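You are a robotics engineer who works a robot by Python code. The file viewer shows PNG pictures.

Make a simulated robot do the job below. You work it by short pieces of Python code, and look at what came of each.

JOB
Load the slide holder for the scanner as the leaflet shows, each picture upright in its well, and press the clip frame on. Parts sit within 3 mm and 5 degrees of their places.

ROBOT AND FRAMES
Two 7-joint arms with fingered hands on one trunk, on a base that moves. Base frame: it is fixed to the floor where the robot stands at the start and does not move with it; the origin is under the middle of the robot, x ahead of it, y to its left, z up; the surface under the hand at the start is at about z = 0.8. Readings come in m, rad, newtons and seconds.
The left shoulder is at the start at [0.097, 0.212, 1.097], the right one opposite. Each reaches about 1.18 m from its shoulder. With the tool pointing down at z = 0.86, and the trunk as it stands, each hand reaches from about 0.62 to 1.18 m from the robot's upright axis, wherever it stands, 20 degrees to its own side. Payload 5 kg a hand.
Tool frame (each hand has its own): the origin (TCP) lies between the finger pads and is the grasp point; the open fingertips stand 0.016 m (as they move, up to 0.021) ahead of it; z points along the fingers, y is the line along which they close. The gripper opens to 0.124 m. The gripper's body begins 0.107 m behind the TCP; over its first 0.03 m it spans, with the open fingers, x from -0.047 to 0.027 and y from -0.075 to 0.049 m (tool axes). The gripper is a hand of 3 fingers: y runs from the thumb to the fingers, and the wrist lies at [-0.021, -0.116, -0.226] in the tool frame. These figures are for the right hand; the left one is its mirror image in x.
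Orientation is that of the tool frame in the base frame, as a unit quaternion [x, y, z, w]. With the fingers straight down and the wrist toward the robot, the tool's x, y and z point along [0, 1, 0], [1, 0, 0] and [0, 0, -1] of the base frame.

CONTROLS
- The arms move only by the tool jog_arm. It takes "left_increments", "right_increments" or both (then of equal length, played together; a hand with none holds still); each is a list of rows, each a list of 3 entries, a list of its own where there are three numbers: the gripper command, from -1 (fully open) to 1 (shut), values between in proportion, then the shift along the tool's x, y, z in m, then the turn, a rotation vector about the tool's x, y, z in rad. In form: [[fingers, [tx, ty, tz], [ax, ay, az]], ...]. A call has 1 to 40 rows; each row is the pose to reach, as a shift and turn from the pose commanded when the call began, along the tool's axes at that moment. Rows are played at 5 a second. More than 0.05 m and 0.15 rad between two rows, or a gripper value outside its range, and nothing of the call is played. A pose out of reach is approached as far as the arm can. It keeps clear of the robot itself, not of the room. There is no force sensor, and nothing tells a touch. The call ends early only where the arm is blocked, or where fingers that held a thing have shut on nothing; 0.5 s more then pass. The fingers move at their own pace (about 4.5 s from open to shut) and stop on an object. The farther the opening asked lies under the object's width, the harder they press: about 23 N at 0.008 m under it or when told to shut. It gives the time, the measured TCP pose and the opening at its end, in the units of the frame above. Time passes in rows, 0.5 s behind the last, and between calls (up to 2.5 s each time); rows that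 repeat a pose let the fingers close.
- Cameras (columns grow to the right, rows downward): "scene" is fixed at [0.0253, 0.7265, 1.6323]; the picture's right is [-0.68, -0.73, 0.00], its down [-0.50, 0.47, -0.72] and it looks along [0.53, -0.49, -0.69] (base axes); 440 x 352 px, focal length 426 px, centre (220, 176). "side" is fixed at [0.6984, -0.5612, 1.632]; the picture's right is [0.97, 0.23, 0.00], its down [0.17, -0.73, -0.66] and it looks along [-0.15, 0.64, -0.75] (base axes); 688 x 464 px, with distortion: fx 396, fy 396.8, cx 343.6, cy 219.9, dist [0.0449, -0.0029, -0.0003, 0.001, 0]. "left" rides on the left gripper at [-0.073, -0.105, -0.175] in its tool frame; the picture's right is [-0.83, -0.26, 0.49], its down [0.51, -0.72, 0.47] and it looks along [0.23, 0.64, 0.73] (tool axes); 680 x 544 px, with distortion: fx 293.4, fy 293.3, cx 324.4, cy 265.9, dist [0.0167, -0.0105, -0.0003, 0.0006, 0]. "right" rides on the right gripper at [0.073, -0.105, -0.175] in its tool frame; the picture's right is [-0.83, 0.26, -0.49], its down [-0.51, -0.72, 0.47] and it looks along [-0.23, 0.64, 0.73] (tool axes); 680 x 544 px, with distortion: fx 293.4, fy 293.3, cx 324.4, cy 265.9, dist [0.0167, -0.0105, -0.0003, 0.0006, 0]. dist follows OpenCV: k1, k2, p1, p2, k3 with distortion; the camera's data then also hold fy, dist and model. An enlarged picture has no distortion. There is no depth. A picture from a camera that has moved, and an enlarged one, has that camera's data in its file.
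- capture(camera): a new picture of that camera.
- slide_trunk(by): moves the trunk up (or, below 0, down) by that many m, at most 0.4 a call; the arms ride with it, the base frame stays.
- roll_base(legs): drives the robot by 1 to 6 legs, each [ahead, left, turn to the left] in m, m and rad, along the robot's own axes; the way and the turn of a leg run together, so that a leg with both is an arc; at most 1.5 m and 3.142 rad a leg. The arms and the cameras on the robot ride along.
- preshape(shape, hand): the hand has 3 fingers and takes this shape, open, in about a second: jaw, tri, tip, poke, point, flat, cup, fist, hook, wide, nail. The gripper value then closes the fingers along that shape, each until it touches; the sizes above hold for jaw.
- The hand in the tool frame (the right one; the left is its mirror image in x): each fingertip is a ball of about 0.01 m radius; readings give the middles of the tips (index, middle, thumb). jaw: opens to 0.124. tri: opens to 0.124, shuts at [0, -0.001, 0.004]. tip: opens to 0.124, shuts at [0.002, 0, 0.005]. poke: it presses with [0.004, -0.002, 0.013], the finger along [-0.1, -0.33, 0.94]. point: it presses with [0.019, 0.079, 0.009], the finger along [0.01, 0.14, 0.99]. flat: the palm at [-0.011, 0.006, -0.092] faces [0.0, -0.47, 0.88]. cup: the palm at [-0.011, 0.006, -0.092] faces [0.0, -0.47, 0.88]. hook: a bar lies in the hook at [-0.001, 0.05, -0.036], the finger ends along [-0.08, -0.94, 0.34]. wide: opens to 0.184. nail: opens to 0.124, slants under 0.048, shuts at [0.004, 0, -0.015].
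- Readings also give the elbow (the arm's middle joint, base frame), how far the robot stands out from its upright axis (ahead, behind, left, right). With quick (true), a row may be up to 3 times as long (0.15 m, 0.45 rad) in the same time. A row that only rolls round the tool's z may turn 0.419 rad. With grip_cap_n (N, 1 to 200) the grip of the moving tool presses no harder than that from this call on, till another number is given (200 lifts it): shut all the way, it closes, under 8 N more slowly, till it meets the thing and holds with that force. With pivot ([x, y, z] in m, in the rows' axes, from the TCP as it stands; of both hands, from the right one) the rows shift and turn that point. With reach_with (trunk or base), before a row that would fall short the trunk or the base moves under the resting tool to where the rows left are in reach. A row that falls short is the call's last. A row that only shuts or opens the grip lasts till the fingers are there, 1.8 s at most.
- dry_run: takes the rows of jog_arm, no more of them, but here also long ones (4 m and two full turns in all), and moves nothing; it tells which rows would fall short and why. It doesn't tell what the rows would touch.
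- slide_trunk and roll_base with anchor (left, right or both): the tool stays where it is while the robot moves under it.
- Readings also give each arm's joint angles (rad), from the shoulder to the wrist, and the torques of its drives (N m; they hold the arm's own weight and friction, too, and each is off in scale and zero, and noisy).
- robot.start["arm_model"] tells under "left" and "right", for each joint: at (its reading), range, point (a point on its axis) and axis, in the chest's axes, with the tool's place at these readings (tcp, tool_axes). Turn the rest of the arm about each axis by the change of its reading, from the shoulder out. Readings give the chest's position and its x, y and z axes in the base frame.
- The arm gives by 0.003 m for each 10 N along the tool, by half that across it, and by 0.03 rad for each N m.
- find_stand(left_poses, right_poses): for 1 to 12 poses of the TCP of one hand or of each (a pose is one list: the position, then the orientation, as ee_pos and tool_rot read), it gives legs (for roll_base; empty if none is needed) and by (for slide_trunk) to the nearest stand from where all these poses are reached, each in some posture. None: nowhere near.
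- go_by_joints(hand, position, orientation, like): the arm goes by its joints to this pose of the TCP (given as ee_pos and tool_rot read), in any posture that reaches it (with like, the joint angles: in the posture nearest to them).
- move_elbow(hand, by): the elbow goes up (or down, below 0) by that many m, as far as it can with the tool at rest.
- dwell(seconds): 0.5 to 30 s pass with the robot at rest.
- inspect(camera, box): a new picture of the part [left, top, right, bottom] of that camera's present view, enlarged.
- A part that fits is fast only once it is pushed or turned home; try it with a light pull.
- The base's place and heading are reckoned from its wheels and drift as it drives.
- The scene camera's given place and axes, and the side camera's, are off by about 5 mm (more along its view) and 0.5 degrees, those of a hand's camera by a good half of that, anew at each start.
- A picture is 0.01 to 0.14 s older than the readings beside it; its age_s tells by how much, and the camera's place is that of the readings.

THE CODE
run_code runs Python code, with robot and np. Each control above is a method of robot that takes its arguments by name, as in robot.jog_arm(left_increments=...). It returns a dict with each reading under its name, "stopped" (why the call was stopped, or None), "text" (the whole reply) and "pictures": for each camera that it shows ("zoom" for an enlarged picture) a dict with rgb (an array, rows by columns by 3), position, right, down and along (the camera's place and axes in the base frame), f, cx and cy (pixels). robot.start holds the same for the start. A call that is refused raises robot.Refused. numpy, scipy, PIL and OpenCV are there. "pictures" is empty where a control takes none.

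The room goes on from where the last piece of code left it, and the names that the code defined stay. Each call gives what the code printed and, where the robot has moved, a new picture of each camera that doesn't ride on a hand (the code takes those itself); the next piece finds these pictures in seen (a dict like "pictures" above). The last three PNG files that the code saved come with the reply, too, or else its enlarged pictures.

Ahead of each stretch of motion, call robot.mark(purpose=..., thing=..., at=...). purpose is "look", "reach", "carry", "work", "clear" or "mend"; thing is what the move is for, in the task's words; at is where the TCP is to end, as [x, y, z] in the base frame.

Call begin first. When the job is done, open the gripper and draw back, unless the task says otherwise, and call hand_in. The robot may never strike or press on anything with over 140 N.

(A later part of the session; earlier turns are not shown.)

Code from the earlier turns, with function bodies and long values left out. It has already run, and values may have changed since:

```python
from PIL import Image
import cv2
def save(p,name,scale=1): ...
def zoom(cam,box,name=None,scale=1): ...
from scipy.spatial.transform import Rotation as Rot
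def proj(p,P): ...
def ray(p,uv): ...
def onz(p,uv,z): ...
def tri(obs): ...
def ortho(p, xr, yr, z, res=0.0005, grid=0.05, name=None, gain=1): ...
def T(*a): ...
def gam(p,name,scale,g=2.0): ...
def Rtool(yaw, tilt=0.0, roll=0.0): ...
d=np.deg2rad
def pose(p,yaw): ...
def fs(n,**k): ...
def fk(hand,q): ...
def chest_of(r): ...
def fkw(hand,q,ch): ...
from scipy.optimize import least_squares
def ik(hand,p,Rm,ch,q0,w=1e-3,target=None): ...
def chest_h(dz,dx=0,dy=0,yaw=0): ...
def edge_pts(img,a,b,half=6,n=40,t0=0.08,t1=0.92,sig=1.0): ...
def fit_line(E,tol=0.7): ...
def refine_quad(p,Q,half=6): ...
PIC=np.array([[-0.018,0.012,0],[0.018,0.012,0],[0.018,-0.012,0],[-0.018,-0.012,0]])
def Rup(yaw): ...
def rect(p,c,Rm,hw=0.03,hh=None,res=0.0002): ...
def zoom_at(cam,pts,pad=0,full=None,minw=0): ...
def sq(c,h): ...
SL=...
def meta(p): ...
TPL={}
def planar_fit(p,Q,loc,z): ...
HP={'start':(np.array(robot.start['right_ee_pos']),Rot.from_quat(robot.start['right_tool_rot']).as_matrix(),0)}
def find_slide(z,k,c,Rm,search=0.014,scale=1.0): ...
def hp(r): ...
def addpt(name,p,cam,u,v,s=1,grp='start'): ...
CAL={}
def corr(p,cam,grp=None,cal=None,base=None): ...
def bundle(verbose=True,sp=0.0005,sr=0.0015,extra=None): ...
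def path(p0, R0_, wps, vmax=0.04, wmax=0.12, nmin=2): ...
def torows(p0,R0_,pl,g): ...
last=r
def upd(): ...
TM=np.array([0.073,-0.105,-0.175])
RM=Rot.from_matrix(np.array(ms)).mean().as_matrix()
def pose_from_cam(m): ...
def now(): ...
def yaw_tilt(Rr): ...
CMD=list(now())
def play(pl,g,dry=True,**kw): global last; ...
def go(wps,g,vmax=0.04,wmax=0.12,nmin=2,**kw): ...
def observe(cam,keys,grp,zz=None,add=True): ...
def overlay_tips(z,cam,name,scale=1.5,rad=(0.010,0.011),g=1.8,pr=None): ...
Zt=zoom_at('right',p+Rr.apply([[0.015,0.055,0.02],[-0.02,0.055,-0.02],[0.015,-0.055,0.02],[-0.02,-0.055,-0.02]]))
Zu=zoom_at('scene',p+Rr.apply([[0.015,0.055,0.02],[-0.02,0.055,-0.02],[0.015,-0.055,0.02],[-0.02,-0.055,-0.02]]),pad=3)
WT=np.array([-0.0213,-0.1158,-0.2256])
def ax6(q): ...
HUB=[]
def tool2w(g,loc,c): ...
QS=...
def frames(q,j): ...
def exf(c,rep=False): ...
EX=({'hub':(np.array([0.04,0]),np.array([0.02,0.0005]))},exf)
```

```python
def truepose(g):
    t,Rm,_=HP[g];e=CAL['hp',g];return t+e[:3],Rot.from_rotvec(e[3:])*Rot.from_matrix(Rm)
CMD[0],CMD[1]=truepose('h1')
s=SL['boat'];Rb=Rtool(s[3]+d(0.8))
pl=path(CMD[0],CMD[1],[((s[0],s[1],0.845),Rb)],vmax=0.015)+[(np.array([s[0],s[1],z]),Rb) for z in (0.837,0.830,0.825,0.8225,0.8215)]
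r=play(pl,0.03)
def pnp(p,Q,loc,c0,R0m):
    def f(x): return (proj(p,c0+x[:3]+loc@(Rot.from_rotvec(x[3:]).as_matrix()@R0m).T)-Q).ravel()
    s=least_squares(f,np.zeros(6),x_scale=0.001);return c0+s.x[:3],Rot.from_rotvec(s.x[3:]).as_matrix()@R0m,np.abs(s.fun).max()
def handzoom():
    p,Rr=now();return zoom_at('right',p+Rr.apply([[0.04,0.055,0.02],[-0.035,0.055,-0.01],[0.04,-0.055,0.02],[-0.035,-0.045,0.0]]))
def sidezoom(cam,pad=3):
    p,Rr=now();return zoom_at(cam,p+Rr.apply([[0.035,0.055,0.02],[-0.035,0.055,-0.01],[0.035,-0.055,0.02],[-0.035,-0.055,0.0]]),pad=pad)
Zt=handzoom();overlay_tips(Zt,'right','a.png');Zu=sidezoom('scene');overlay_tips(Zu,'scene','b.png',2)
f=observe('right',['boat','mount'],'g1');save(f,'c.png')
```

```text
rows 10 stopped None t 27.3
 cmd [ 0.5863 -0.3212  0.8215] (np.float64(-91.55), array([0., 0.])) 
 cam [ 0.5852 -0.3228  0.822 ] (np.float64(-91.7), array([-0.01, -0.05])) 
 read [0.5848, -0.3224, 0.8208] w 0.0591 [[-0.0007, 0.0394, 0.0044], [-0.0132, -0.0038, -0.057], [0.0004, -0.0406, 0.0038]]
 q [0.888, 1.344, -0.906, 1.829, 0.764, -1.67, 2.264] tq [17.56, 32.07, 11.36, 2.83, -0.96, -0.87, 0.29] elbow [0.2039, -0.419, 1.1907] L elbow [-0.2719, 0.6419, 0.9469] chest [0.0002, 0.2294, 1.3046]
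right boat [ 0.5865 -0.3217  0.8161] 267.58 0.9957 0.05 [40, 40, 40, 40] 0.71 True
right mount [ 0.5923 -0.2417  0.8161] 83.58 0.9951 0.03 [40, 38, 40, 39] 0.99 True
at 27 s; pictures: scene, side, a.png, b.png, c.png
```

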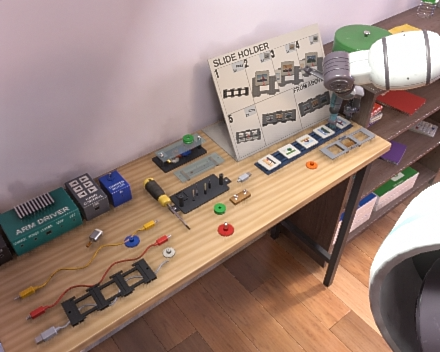

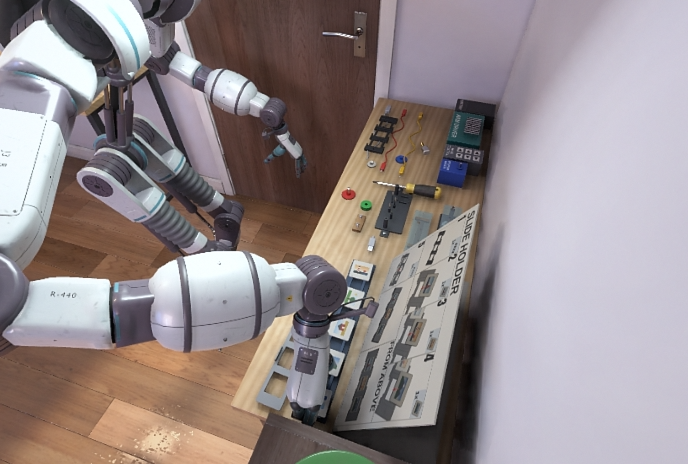

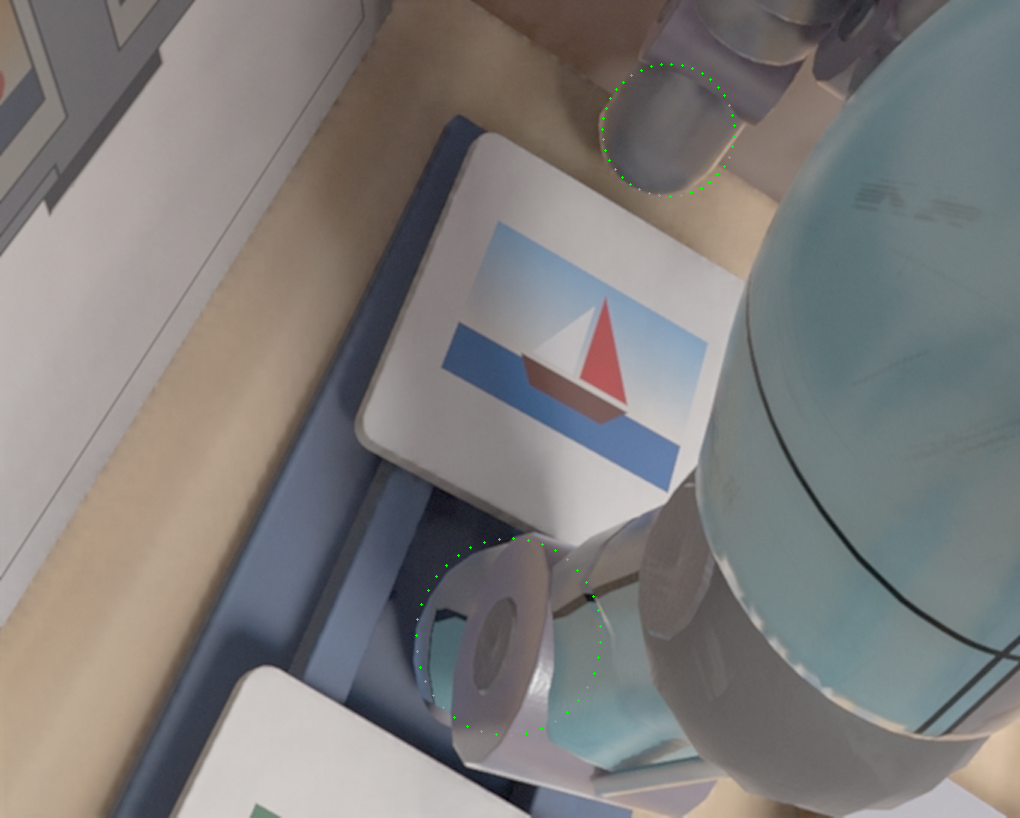

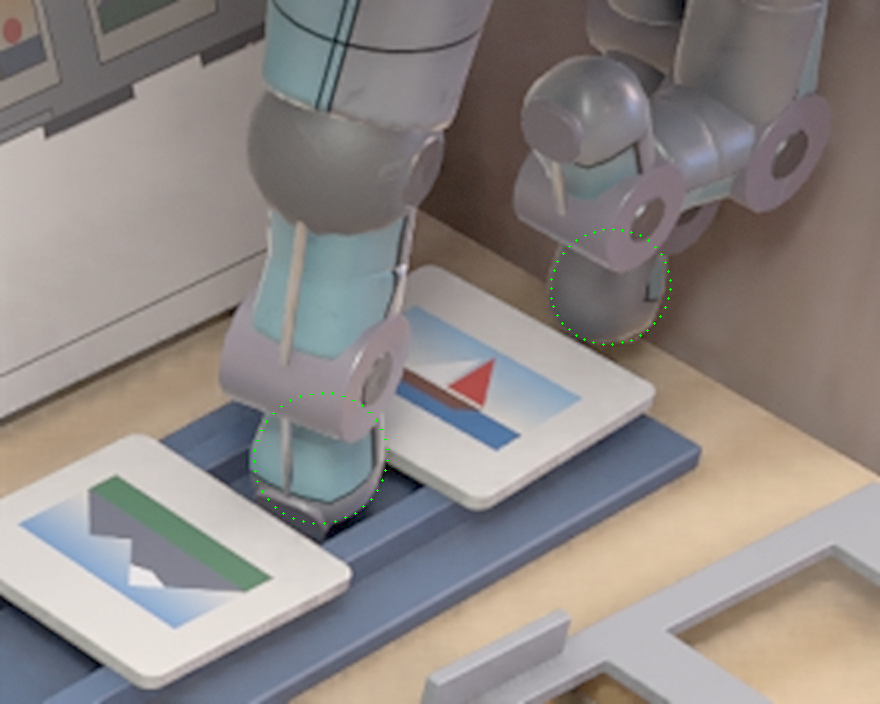

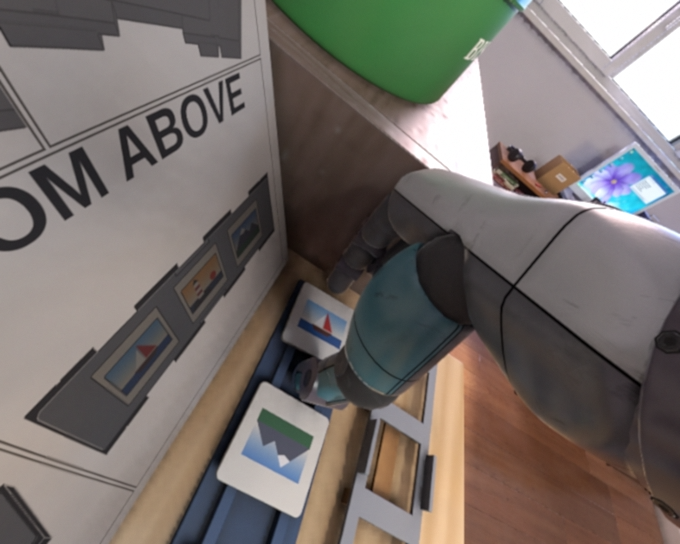

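```python
_=bundle(False,sp=0.0007,extra=EX);upd();print(CAL['zs'],CAL['right'],SL['boat'],CAL['hp','g1'])
CMD[0],CMD[1]=truepose('g1');print(CMD[0],yaw_tilt(CMD[1]))
def cam_in_tool(z):
    q=dict(z);q.update(position=TM.copy(),right=RM[:,0],down=RM[:,1],along=RM[:,2]);return corr(q,'right')
RS0=np.array([[-1,0,0],[0,1,0],[0,0,-1.]])  # slide axes in tool frame
def inhand(k,c0=(0,0,0.004),name=None):
    full=robot.capture(camera='right')['pictures']['right']
    z=zoom_at('right',sq(c0,0.036),full=cam_in_tool(full));zt=cam_in_tool(z)
    Q,fr,mx,_=find_slide(zt,k,np.array(c0),RS0,search=0.008)
    c,Rm,e=pnp(zt,Q,PIC*CAL['scale'][0],np.array(c0,float),RS0)
    print('in hand',k,c,np.rad2deg(Rot.from_matrix(Rm@RS0.T).as_rotvec()).round(2),'res',round(e,2),fr,round(mx,2))
    if name: gam(z,name,1.5,1.6)
    return c,Rm
inhand('boat')
s=SL['boat'];pg=np.array([s[0],s[1],s[2]+0.004])
r=play([(pg,Rb),(pg,Rb),(pg,Rb)],[0.03,1,1],grip_cap_n=6)
inhand('boat',name='a.png')
```

```text
cost 20.36356984528208 336
[0.8156] [-0.0017  0.0024  0.0018 -0.0096  0.002  -0.003 ] [np.float64(0.5863489067961083), np.float64(-0.32165376920760164), np.float64(0.8156371601605138), np.float64(-1.6116308227938754)] [-0.      0.0004  0.0002  0.0005  0.      0.0008]
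[ 0.5852 -0.3224  0.8221] (np.float64(-91.66), array([ 0.02, -0.05]))
in hand boat [ 0.0011 -0.0007  0.0067] [ 0.1  -0.08  0.74] res 0.17 [40, 39, 40, 38] 0.69
rows 3 stopped None t 29.2
 cmd [ 0.5863 -0.3217  0.8196] (np.float64(-91.55), array([0., 0.])) 
 cam [ 0.586  -0.3221  0.8217] (np.float64(-91.66), array([0.29, 0.03])) 
 read [0.5866, -0.3224, 0.8208] w 0.0421 [[0.0008, 0.0289, 0.0055], [-0.0124, -0.0044, -0.067], [-0.0008, -0.0355, 0.0037]]
 q [0.888, 1.342, -0.904, 1.827, 0.764, -1.667, 2.264] tq [16.76, 29.97, 10.15, 2.68, -0.46, -0.52, 0.22] elbow [0.2033, -0.4158, 1.1906] L elbow [-0.2719, 0.6419, 0.9469] chest [-0.0003, 0.2295, 1.3047]
in hand boat [ 0.0014 -0.005   0.0025] [ 1.37 -2.63  1.07] res 1.2 [40, 28, 36, 38] 0.61
at 29 s; pictures: scene, side, a.png
```

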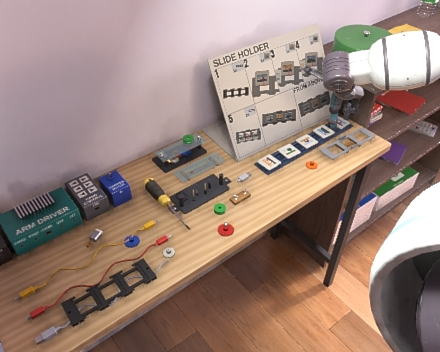

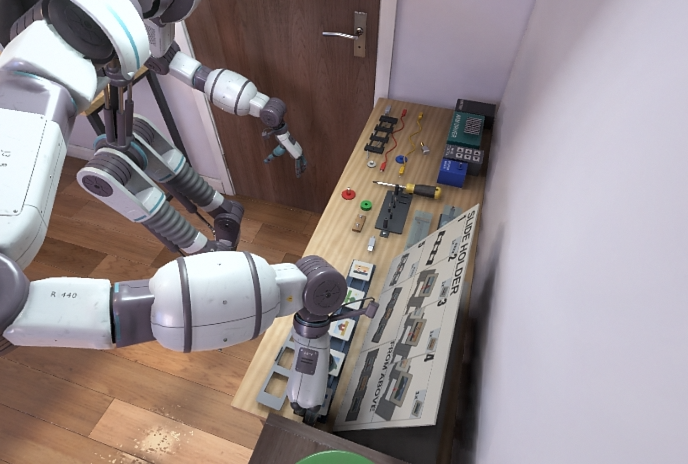

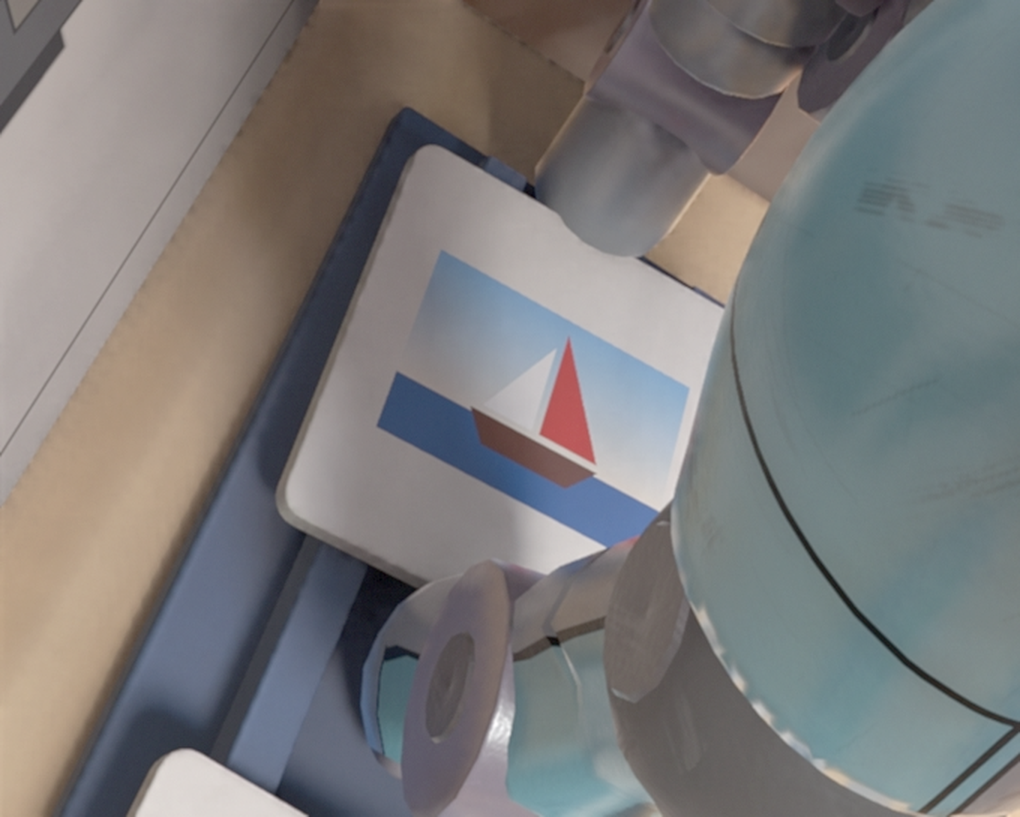

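```python
Zt=handzoom();overlay_tips(Zt,'right','a.png');Zu=sidezoom('scene');overlay_tips(Zu,'scene','b.png',2)
Zv=sidezoom('side');overlay_tips(Zv,'side','c.png',1.5)
f=observe('right',['mount'],'g2');print(last['text'])
```

```text
right mount [ 0.5919 -0.2417  0.8156] 83.64 1.001 0.04 [40, 39, 40, 39] 0.99 True
time_s: 29.2
left_ee_pos: [0.146, 0.6193, 0.5189]
left_tool_rot: [0.635, 0.741, -0.164, -0.142]
left_width: 0.1236
left_shape: jaw
left_fingertips: [[-0.0094, 0.071, 0.0041], [0.0165, 0.0721, 0.0051], [-0.0002, -0.0719, 0.0018]]
left_joint angles: [-0.284, 0.522, -0.009, 1.941, 0.374, -1.035, 0.222]
left_joint torques: [-4.43, 18.35, 8.68, 16.6, 0.78, 1.02, 0.07]
left_elbow: [-0.2719, 0.6419, 0.9469]
right_ee_pos: [0.5866, -0.3224, 0.8208]
right_tool_rot: [1.0, -0.014, 0.002, -0.003]
right_width: 0.0421
right_shape: tip
right_fingertips: [[0.0008, 0.0289, 0.0055], [-0.0124, -0.0044, -0.067], [-0.0008, -0.0355, 0.0037]]
right_joint angles: [0.888, 1.342, -0.904, 1.827, 0.764, -1.667, 2.264]
right_joint torques: [16.76, 29.97, 10.15, 2.68, -0.46, -0.52, 0.22]
right_elbow: [0.2033, -0.4158, 1.1906]
right joints allow a turn about the tool's z of: [1.047, -1.571]
trunk travel left (down, up): [-0.486, 0.077]
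robot x, y, heading: [-0.0362, 0.2247, 0.158]
stands out: [0.644, 0.26, 0.534, 0.754]
chest position: [-0.0003, 0.2295, 1.3047]
chest axes: [[0.9197, 0.1413, -0.3662], [-0.1519, 0.9884, -0.0002], [0.3619, 0.0558, 0.9305]]
at 29 s; pictures: a.png, b.png, c.png
```

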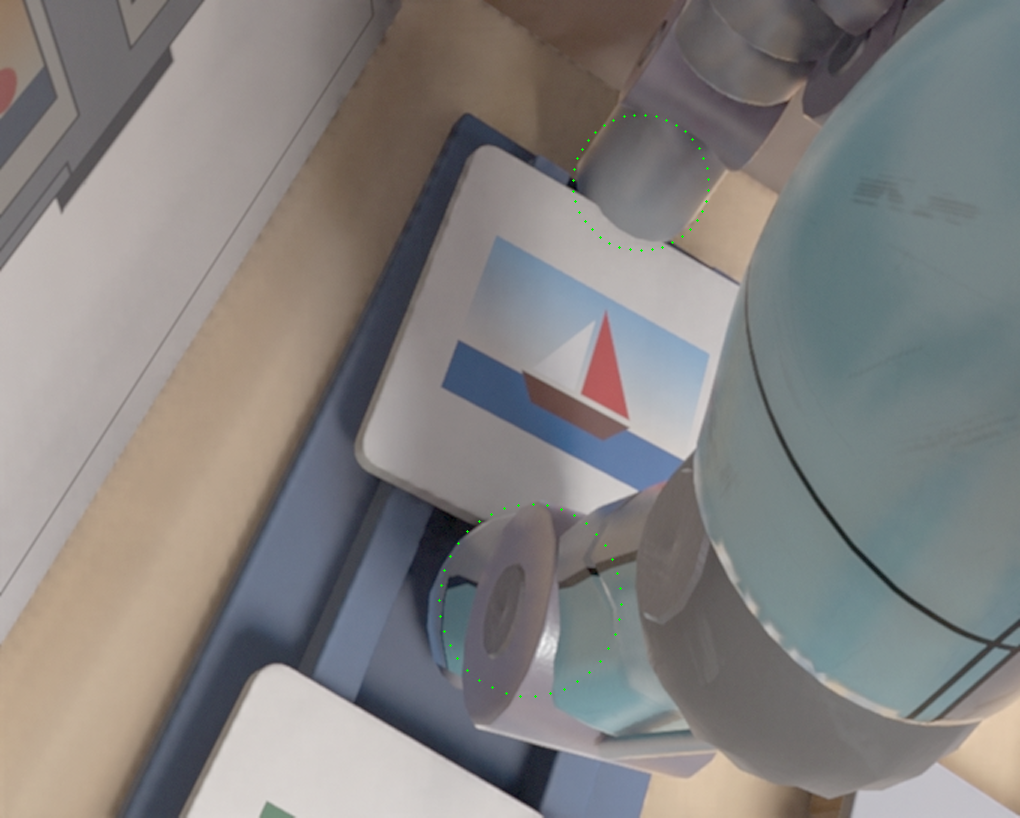

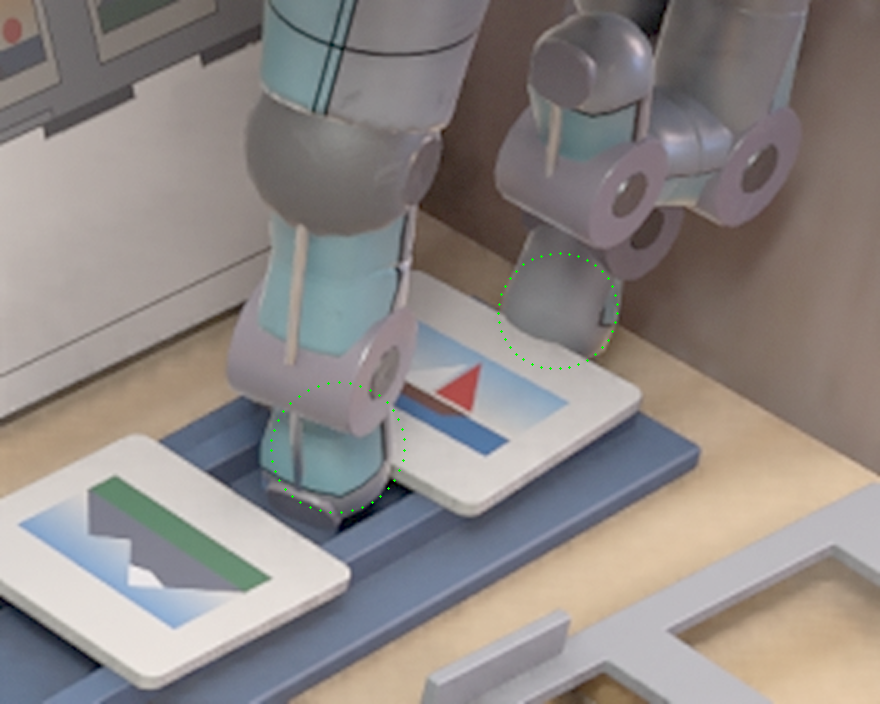

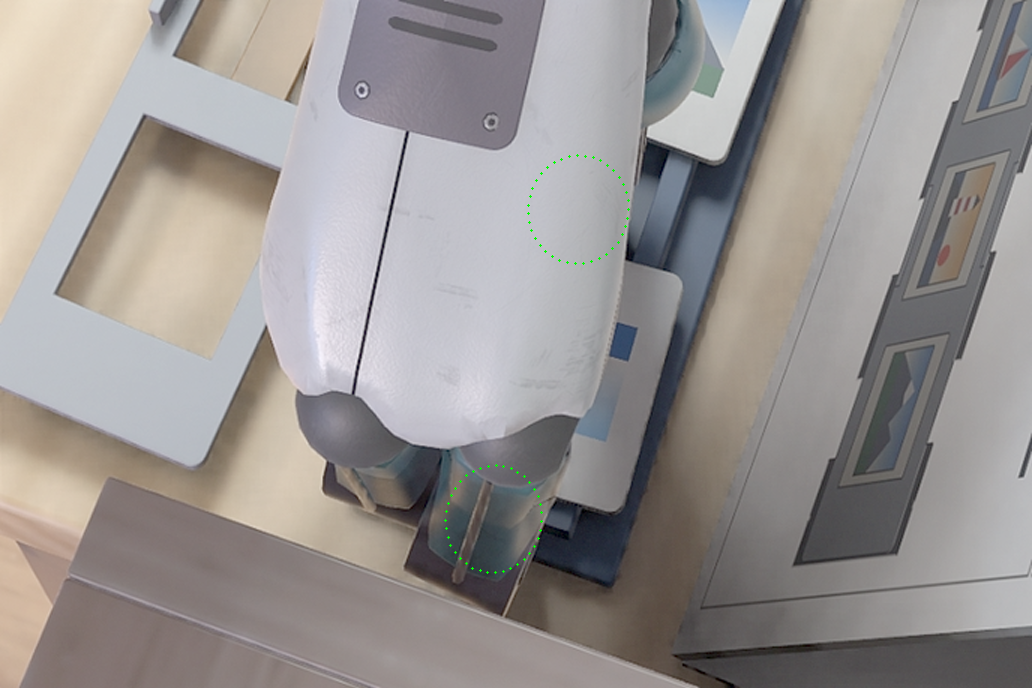

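```python
def refine_quad(p,Q,half=6,tr=None):
    img=p['rgb'].astype(float);Q=np.array(Q,float);tr=tr or TR
    for h in (half,4,3):
        Ls=[];fr=[];EP=[]
        for i in range(4):
            E=edge_pts(img,Q[i],Q[(i+1)%4],h,t0=tr[i][0],t1=tr[i][1]); l,m=fit_line(E,0.5); Ls.append(l); fr.append(int(m.sum())); EP.append(E[m,:2])
        Q=np.array([(lambda x:x[:2]/x[2])(np.cross(Ls[i-1],Ls[i])) for i in range(4)])
    return Q,fr,EP
TR0=[(0.06,0.94)]*4;TR=TR0
def inhand(k,c0=(0,0,0.005),name=None):
    global TR
    full=robot.capture(camera='right')['pictures']['right']
    z=zoom_at('right',sq(c0,0.036),full=cam_in_tool(full));zt=cam_in_tool(z)
    if name: gam(z,name,1.5,1.6)
    TR=[(0.04,0.94),(0.06,0.6),(0.42,0.96),(0.06,0.94)]
    try: Q,fr,mx,_=find_slide(zt,k,np.array(c0),RS0,search=0.008)
    finally: TR=TR0
    c,Rm,e=pnp(zt,Q,PIC*CAL['scale'][0],np.array(c0,float),RS0)
    print('in hand',k,c,np.rad2deg(Rot.from_matrix(Rm@RS0.T).as_rotvec()).round(2),'res',round(e,2),fr,round(mx,2))
    return c,Rm
inhand('boat')
robot.mark(purpose='carry',thing='sailboat slide',at=[0.566,0.618,0.817])
r=play([(pg+[0,0,dz],Rb) for dz in (0.002,0.005,0.010)],1)
inhand('boat',name='a.png');Zu=sidezoom('scene');overlay_tips(Zu,'scene','b.png',2)
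```

```text
in hand boat [ 0.0015 -0.0051  0.0023] [ 1.49 -2.55  1.02] res 1.12 [40, 39, 40, 38] 0.61
rows 3 stopped None t 30.3
 cmd [ 0.5863 -0.3217  0.8296] (np.float64(-91.55), array([0., 0.])) 
 cam [ 0.5863 -0.3221  0.8298] (np.float64(-91.62), array([0.14, 0.06])) 
 read [0.5864, -0.3237, 0.83] w 0.0425 [[0.0016, 0.0279, 0.0048], [-0.0132, -0.0033, -0.0709], [0.0, -0.0368, 0.0043]]
 q [0.894, 1.351, -0.897, 1.838, 0.77, -1.679, 2.258] tq [18.54, 31.29, 11.42, 1.71, -0.88, -0.9, 0.38] elbow [0.2026, -0.4218, 1.1926] L elbow [-0.2719, 0.6419, 0.9469] chest [0.0, 0.2294, 1.3046]
in hand boat [ 0.0018 -0.0063  0.0017] [ 0.3  -2.44  0.94] res 0.81 [40, 36, 40, 35] 0.6
at 30 s; pictures: scene, side, a.png, b.png
```

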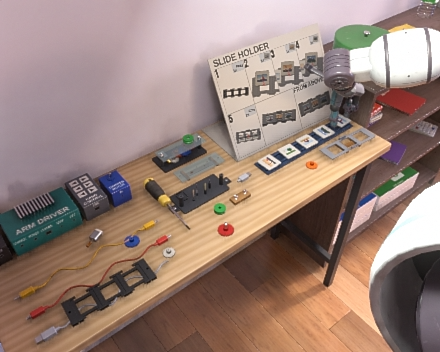

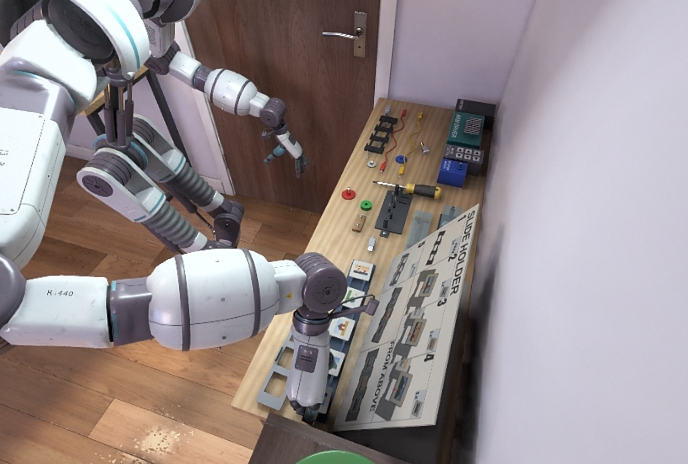

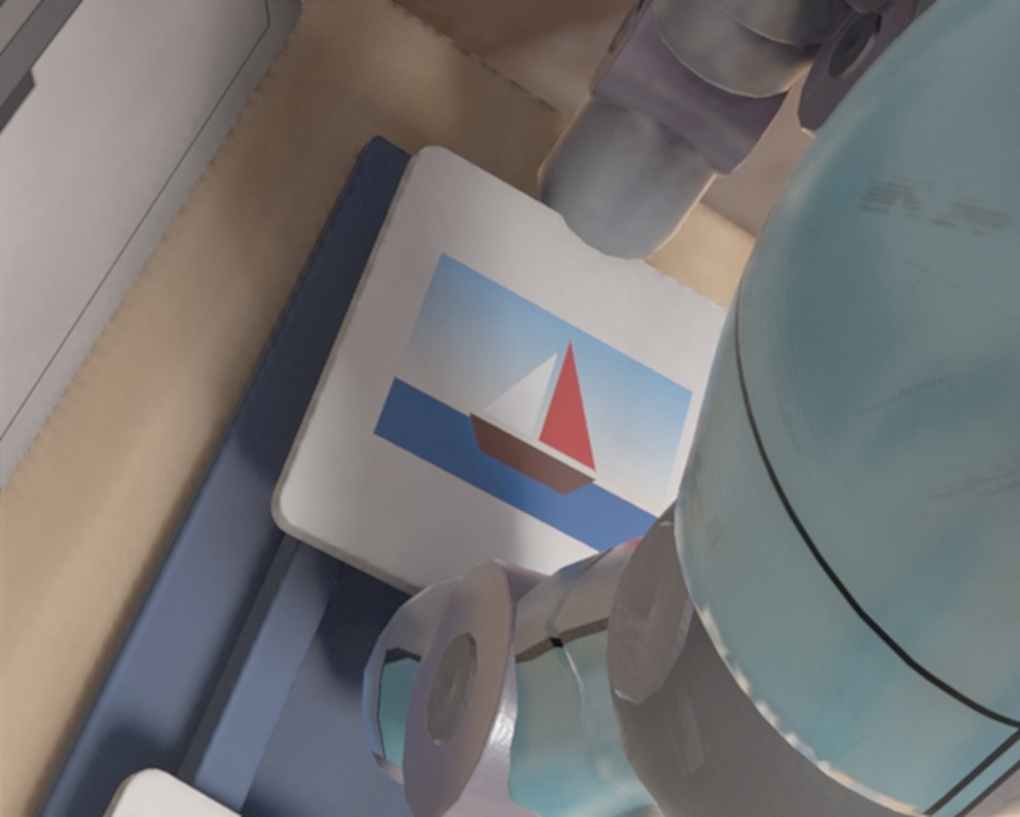

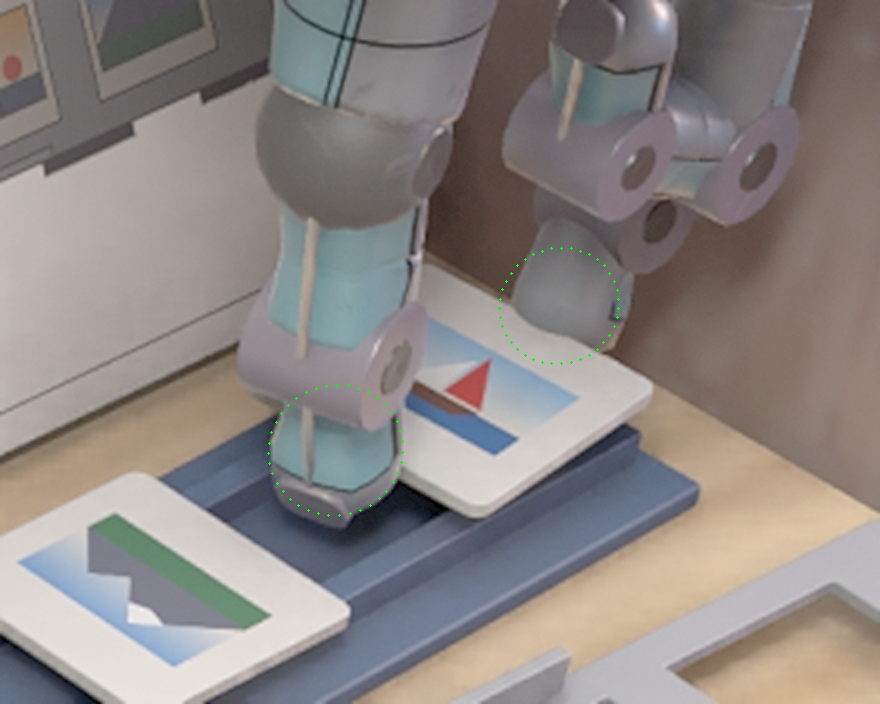

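```python
def edge_fit(views,c0,R0m,halves=(5,3,2),dof=(0,1,2,3,4,5),prior=None,dbg=None,minG=1.0):
    # views: list of (picture, segments[(A,B)], sigma_px)
    c=np.array(c0,float);Rm=np.array(R0m,float);dof=list(dof)
    for h in halves:
        D=[]
        for p,segs,sg in views:
            img=p['rgb'].astype(float)
            for a,b in segs:
                A_,B_=proj(p,c+np.array([a,b])@Rm.T);n=int(np.clip(np.linalg.norm(B_-A_)/3,6,40))
                E=edge_pts(img,A_,B_,h,n=n,t0=0,t1=1)
                if len(E): E=E[E[:,2]>minG]
                if len(E): D.append((p,np.array([a,b],float),E,sg))
        def f(xx,split=False):
            x=np.zeros(6);x[dof]=xx;cc=c+x[:3];RR=Rot.from_rotvec(x[3:]).as_matrix()@Rm;res=[]
            for p,ab,E,sg in D:
                A_,B_=proj(p,cc+ab@RR.T);u=(B_-A_)/np.linalg.norm(B_-A_);e=(E[:,:2]-A_)@np.array([-u[1],u[0]])
                res.append(e if split else e/sg*np.minimum(E[:,2]/6,1))
            if split: return res
            if prior is not None: res.append(prior(cc,RR))
            return np.concatenate(res)
        s=least_squares(f,np.zeros(len(dof)),x_scale=0.001,loss='cauchy',f_scale=(h/2)**2)
        sp_=f(s.x,True);x=np.zeros(6);x[dof]=s.x;c=c+x[:3];Rm=Rot.from_rotvec(x[3:]).as_matrix()@Rm
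    if dbg:
        for (p,segs,sg),nm in zip(views,dbg):
            if not nm: continue
            im=cv2.resize((255*(p['rgb']/255.)**0.55).astype(np.uint8),None,fx=1.5,fy=1.5,interpolation=cv2.INTER_CUBIC)
            for a,b in segs:
                for t in np.linspace(0,1,12):
                    uv=(proj(p,c+Rm@(np.array(a)*(1-t)+np.array(b)*t))+0.5)*1.5-0.5
                    cv2.circle(im,(int(round(uv[0])),int(round(uv[1]))),1,(0,255,0),-1)
            Image.fromarray(im).save(nm)
    return c,Rm,np.array([np.median(e) for e in sp_]).round(2)
def S2(*a): return [((x1/1e3,y1/1e3,0),(x2/1e3,y2/1e3,0)) for x1,y1,x2,y2 in a]
SEG_H=S2((-17,12,17,12),(18,11,18,3),(3,-12,-17,-12),(-18,-11.3,-18,-6),(-18,3,-18,11))
SEG_ALL=S2((-17,12,17,12),(18,11,18,3),(18,-6,18,-11.3),(17,-12,-17,-12),(-18,-11.3,-18,-6),(-18,3,-18,11))
def inhand(k,c0=(0,-0.003,0.005),name=None):
    global ZH
    full=robot.capture(camera='right')['pictures']['right']
    z=zoom_at('right',sq(c0,0.036),full=cam_in_tool(full));zt=cam_in_tool(z);ZH=z
    im=rect(zt,c0,RS0,0.029,0.023,res=0.00025);m=cv2.matchTemplate(im,np.ascontiguousarray(TPL[k][:,:120]),cv2.TM_CCOEFF_NORMED)[:,:65];_,mx,_,l=cv2.minMaxLoc(np.ascontiguousarray(m))
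    c2=np.array(c0)+RS0@[l[0]*0.00025-0.008,-(l[1]*0.00025-0.008),0]
    c,Rm,e=edge_fit([(zt,SEG_H,0.3)],c2,RS0,halves=(7,4,3,2),dbg=[name])
    print('in hand',k,c,np.rad2deg(Rot.from_matrix(Rm@RS0.T).as_rotvec()).round(2),e,round(mx,2))
    return c,Rm
cH,RH=inhand('boat',name='a.png')
```

```text
in hand boat [ 0.0007 -0.0038  0.0061] [-2.05 -0.06 -0.41] [ 0.    0.   -0.    0.01 -0.01] 0.72
at 30 s; pictures: a.png
```

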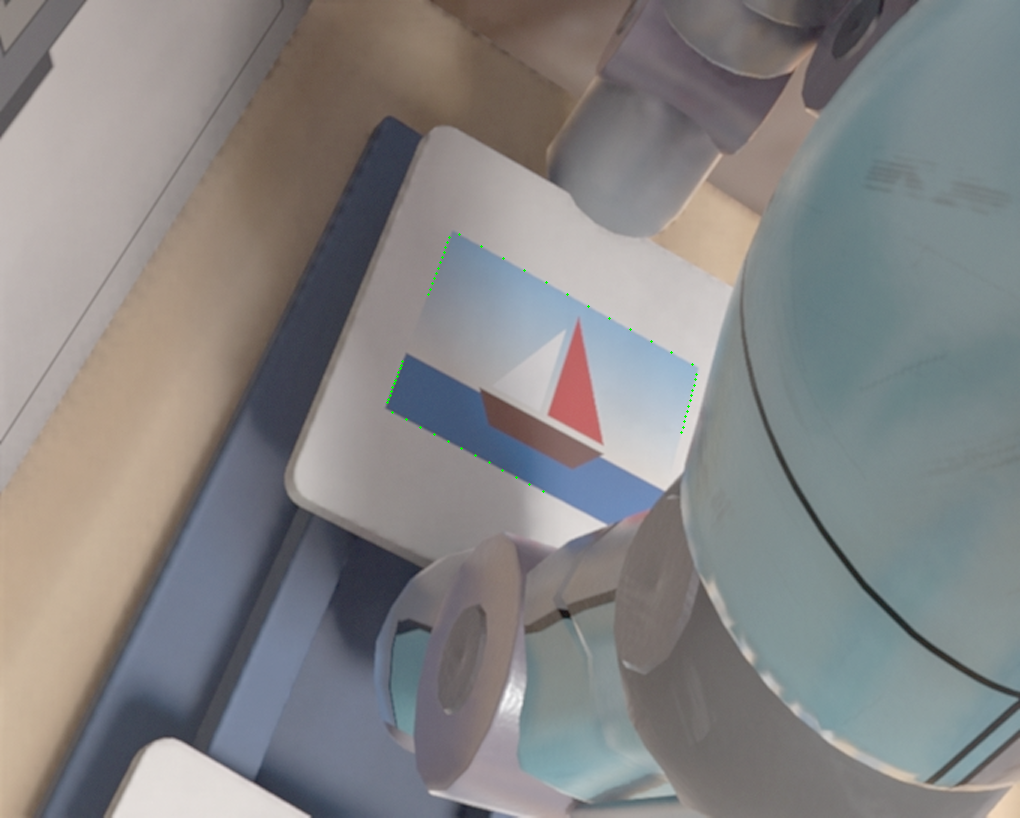

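```python
hL,hR=CAL['p','holeL'],CAL['p','holeR'];HC=(hL+hR)/2;v=hL-hR;HY=np.arctan2(v[1],v[0])-np.pi/2;print(HC,np.rad2deg(HY))
Rp=Rtool(HY);w1=HC+Rup(HY)@[-0.057,0,0]
pt=w1-Rp.apply(cH);pt[2]=0.85
r=go([((0.582,-0.295,0.885),Rtool(d(-88))),((0.565,0.12,0.925),Rtool(d(-40))),((pt[0],pt[1]-0.04,0.89),Rp),(pt,Rp)],1,vmax=0.035)
cH,RH=inhand('boat',name='a.png')
f=observe('right',[],'p1');save(f,'b.png',1.5)
Zv=zoom_at('side',np.vstack([sq(w1,0.05),sq(w1+[0,0,0.06],0.05)]));gam(Zv,'c.png',1.5,1.6)
```

```text
[0.5599 0.5607 0.8102] -6.323395827590967
rows 31 stopped None t 37.0
 cmd [0.5699 0.6162 0.85  ] (np.float64(-6.32), array([0., 0.])) 
 cam [0.5695 0.6147 0.8463] (np.float64(-6.15), array([-0.08, -0.23])) 
 read [0.5698, 0.6133, 0.846] w 0.0366 [[0.002, 0.0195, 0.0042], [-0.0132, -0.0033, -0.0709], [0.0011, -0.0294, 0.0038]]
 q [1.56, -0.086, -1.628, 1.426, 0.565, -1.648, 1.796] tq [33.73, -7.48, 10.96, 4.29, -0.99, -0.27, 0.34] elbow [0.4757, 0.1655, 1.1203] L elbow [-0.2734, 0.6429, 0.9479] chest [-0.0002, 0.2293, 1.3051]
in hand boat [ 0.0013 -0.0091 -0.0171] [ 5.91 12.08 -8.06] [ 0.38  0.02 -0.01 -0.5   0.65] 0.27
at 38 s; pictures: scene, side, a.png, b.png, c.png
```

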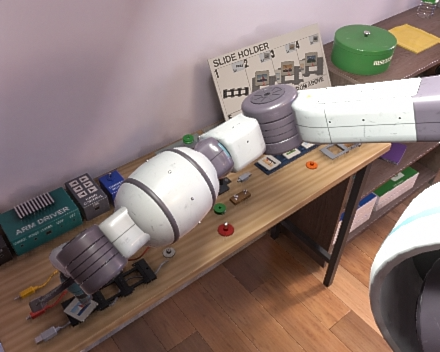

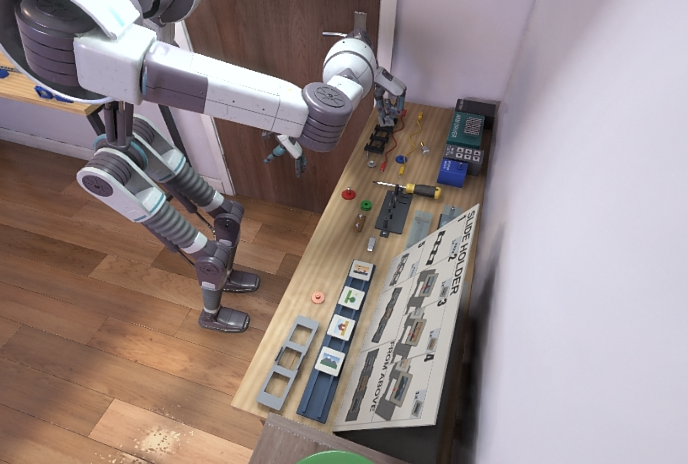

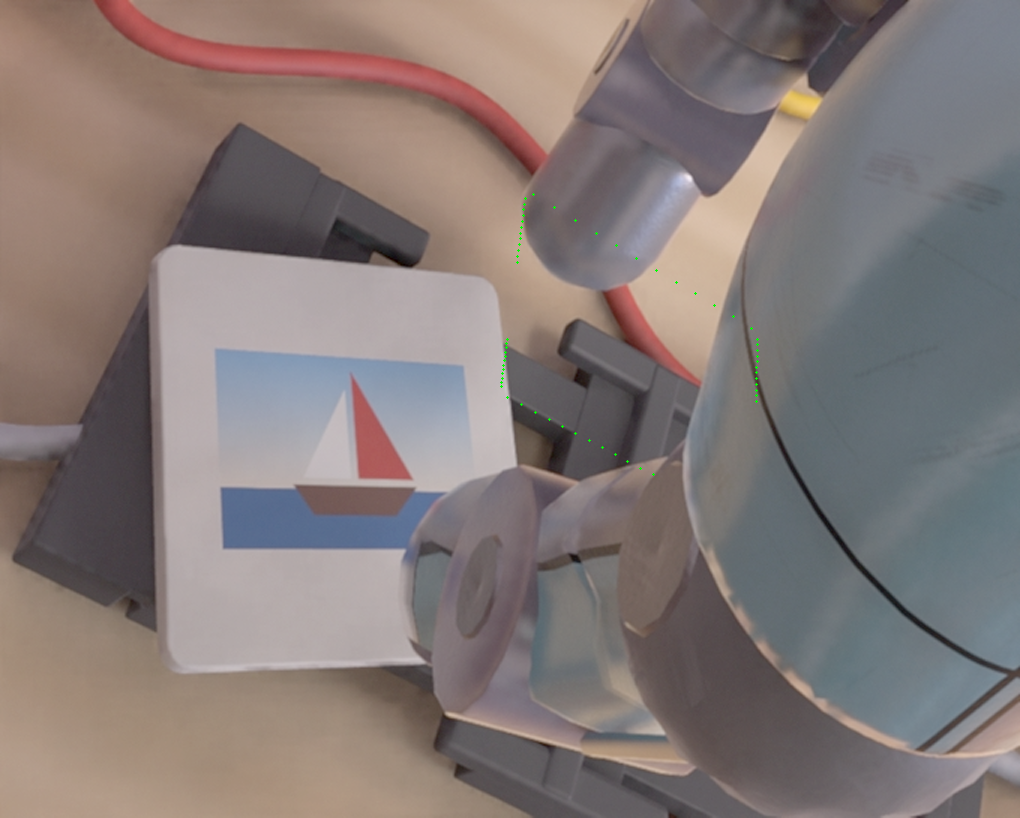

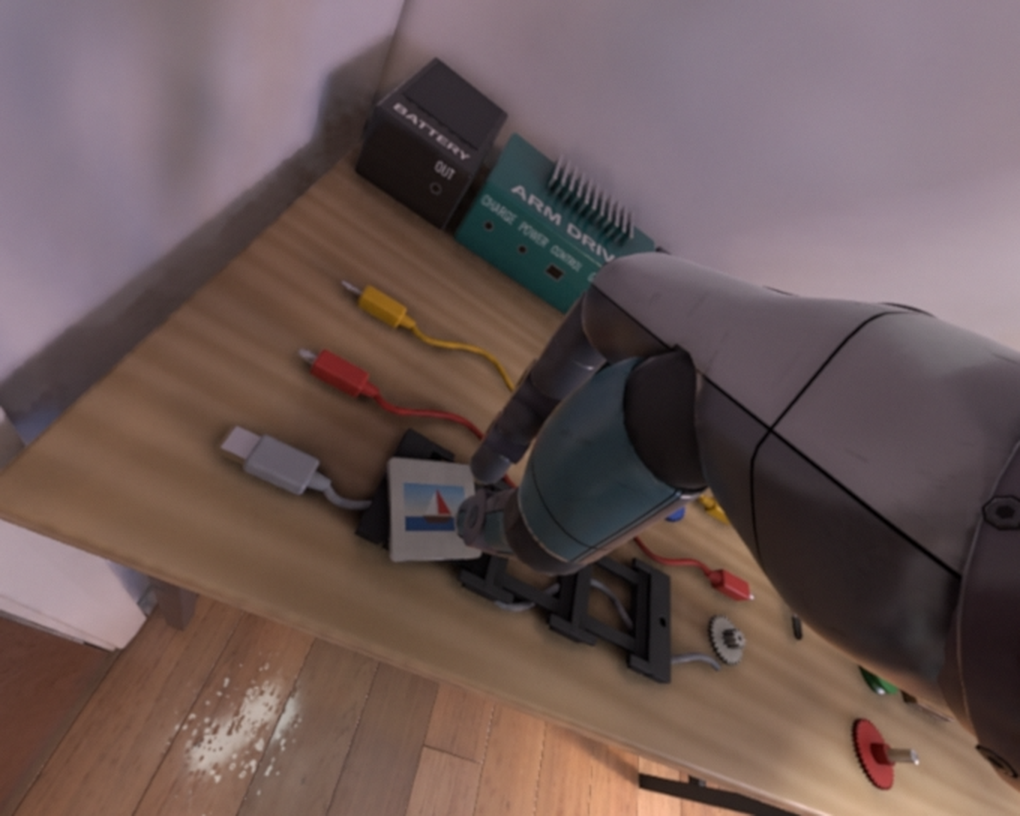

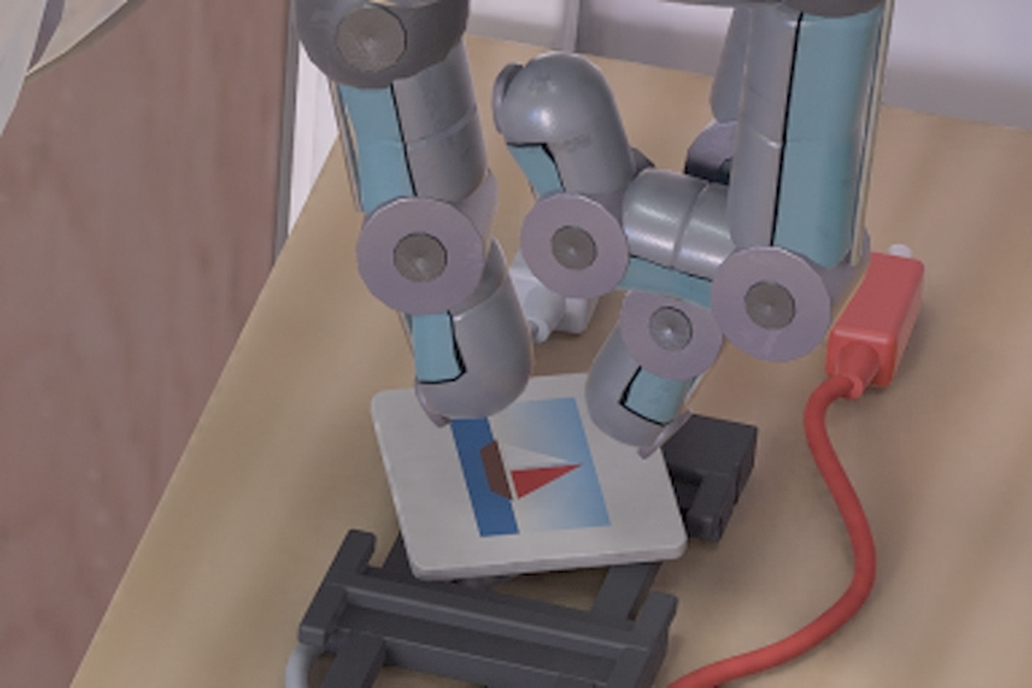

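```python
Za1=ZH;Zs1=zoom_at('side',sq(w1+[0,0.01,0],0.045));Zc1=zoom_at('scene',sq(w1+[0,0.01,0],0.045))
pa=corr(Za1,'right');Q=(np.array([[216,349],[463,366],[476,549],[224,548]])+0.5)/1.5-0.5
c,yw,sc,e=planar_fit(pa,Q,PIC,0.8135);print(c,np.rad2deg(yw),sc,e)
c,Rm,e=edge_fit([(pa,SEG_H,0.3)],c,Rup(yw),halves=(7,4,3,2));print(c,Rot.from_matrix(Rm).as_euler('zyx',degrees=True),e)
cB,RB=c,Rm
gam(Zs1,'a.png',1.5,1.7);gam(Zc1,'b.png',2,1.7)
Zw=zoom_at('right',HC+np.array([[-0.11,0.04,0],[-0.11,-0.04,0],[0.11,0.04,0],[0.11,-0.04,0]])@Rup(HY).T)
ortho(corr(Zw,'right'),[0.5,0.63],[0.44,0.69],0.8102,res=0.0002,grid=0.02,name='c.png',gain=2)
```

```text
[0.5608 0.6289 0.8135] 18.86083881541925 0.9547696547288553 0.0007913067802219051
[0.5612 0.6285 0.813 ] [-69.6487   0.7739   4.8186] [ 0.   -0.    0.    0.02  0.02]
at 38 s; pictures: a.png, b.png, c.png
```

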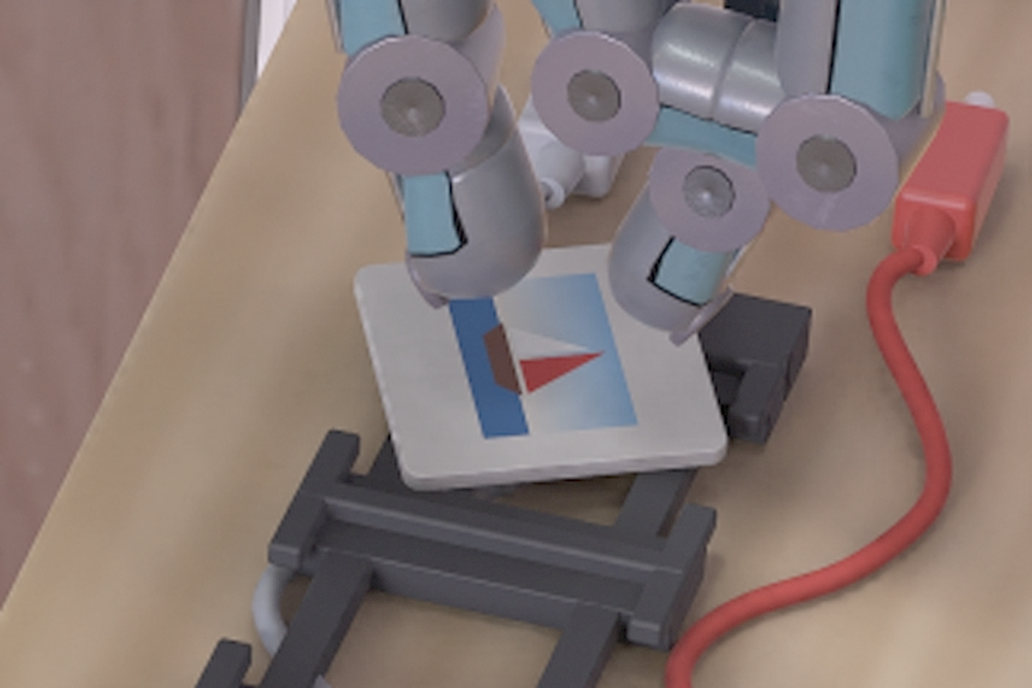

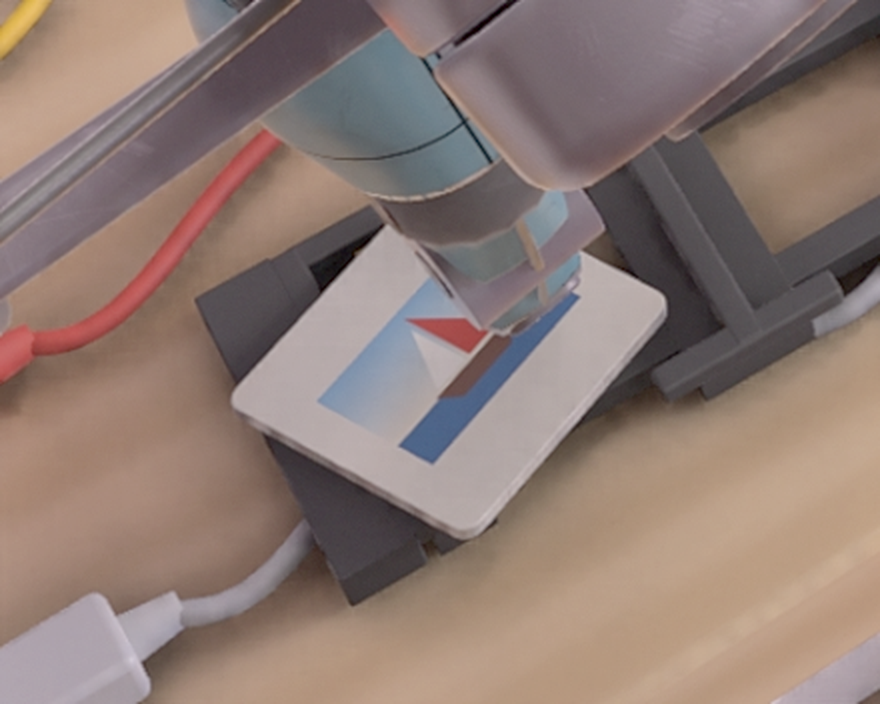

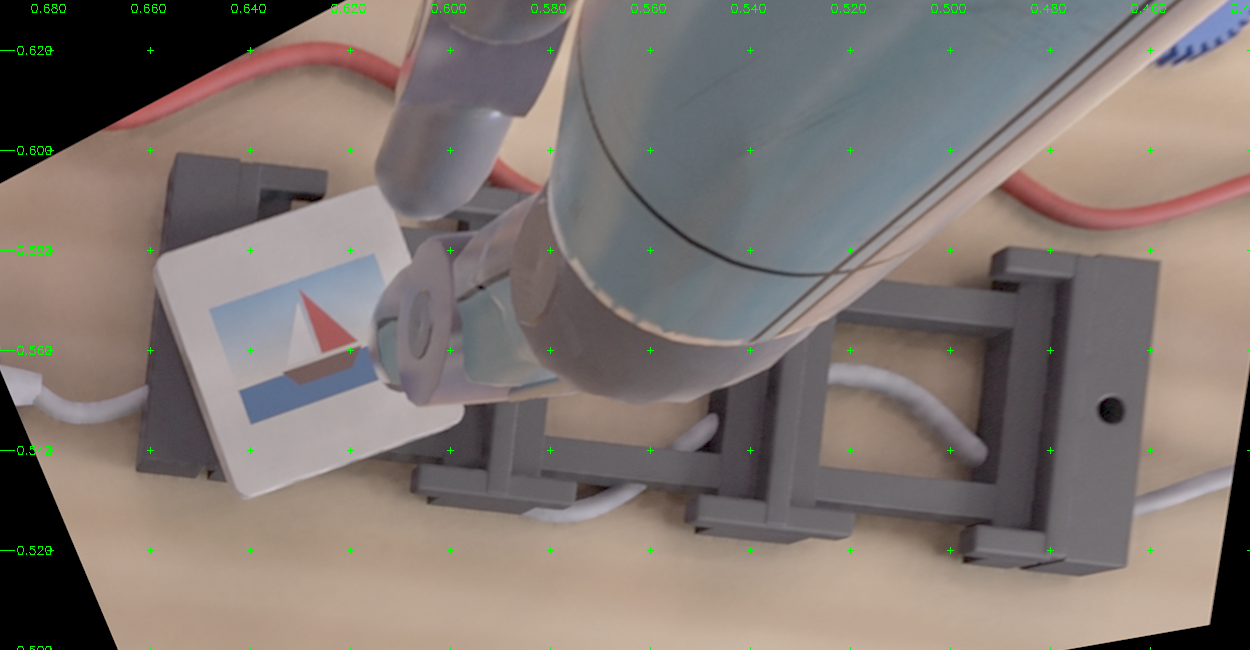

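```python
robot.mark(purpose='mend',thing='sailboat slide',at=[float(cB[0]),float(cB[1]),0.812])
r=robot.preshape(shape='nail',hand='right');last=r;print(r['right_width'],r['right_fingertips'],r['right_ee_pos'])
CMD[0],CMD[1]=truepose('p1') if ('hp','p1') in CAL else (HP['p1'][0].copy(),Rot.from_matrix(HP['p1'][1]))
Rg=Rtool(d(20.3));ph=np.array([cB[0],cB[1],0.835])
pl=path(CMD[0],CMD[1],[(ph,Rg)],wmax=0.05)
r=play(pl+[pl[-1]],0.226,grip_cap_n=3)
Zs2=zoom_at('side',np.vstack([sq(cB,0.05),sq(cB+[0,0,0.05],0.05)]));overlay_tips(Zs2,'side','a.png')
Zt=handzoom();overlay_tips(Zt,'right','b.png')
Zu=sidezoom('scene');overlay_tips(Zu,'scene','c.png',2)
```

```text
0.1136 [[0.0004, 0.066, 0.005], [-0.013, -0.0042, -0.0565], [-0.0002, -0.0692, 0.0028]] [0.5698, 0.6134, 0.846]
rows 13 stopped None t 41.7
 cmd [0.5612 0.6285 0.835 ] (np.float64(20.3), array([ 0., -0.])) 
 cam [0.5599 0.6299 0.8355] (np.float64(20.15), array([-0.04, -0.23])) 
 read [0.5606, 0.6284, 0.8356] w 0.0481 [[0.0033, 0.034, -0.0142], [-0.013, -0.0042, -0.0565], [0.0033, -0.035, -0.0172]]
 q [1.553, -0.009, -1.637, 1.503, 0.539, -1.368, 1.435] tq [34.87, -7.3, 12.1, 4.2, -0.99, 0.01, 0.3] elbow [0.4826, 0.1306, 1.1102] L elbow [-0.2716, 0.6447, 0.9477] chest [0.0009, 0.2301, 1.3034]
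at 42 s; pictures: scene, side, a.png, b.png, c.png
```

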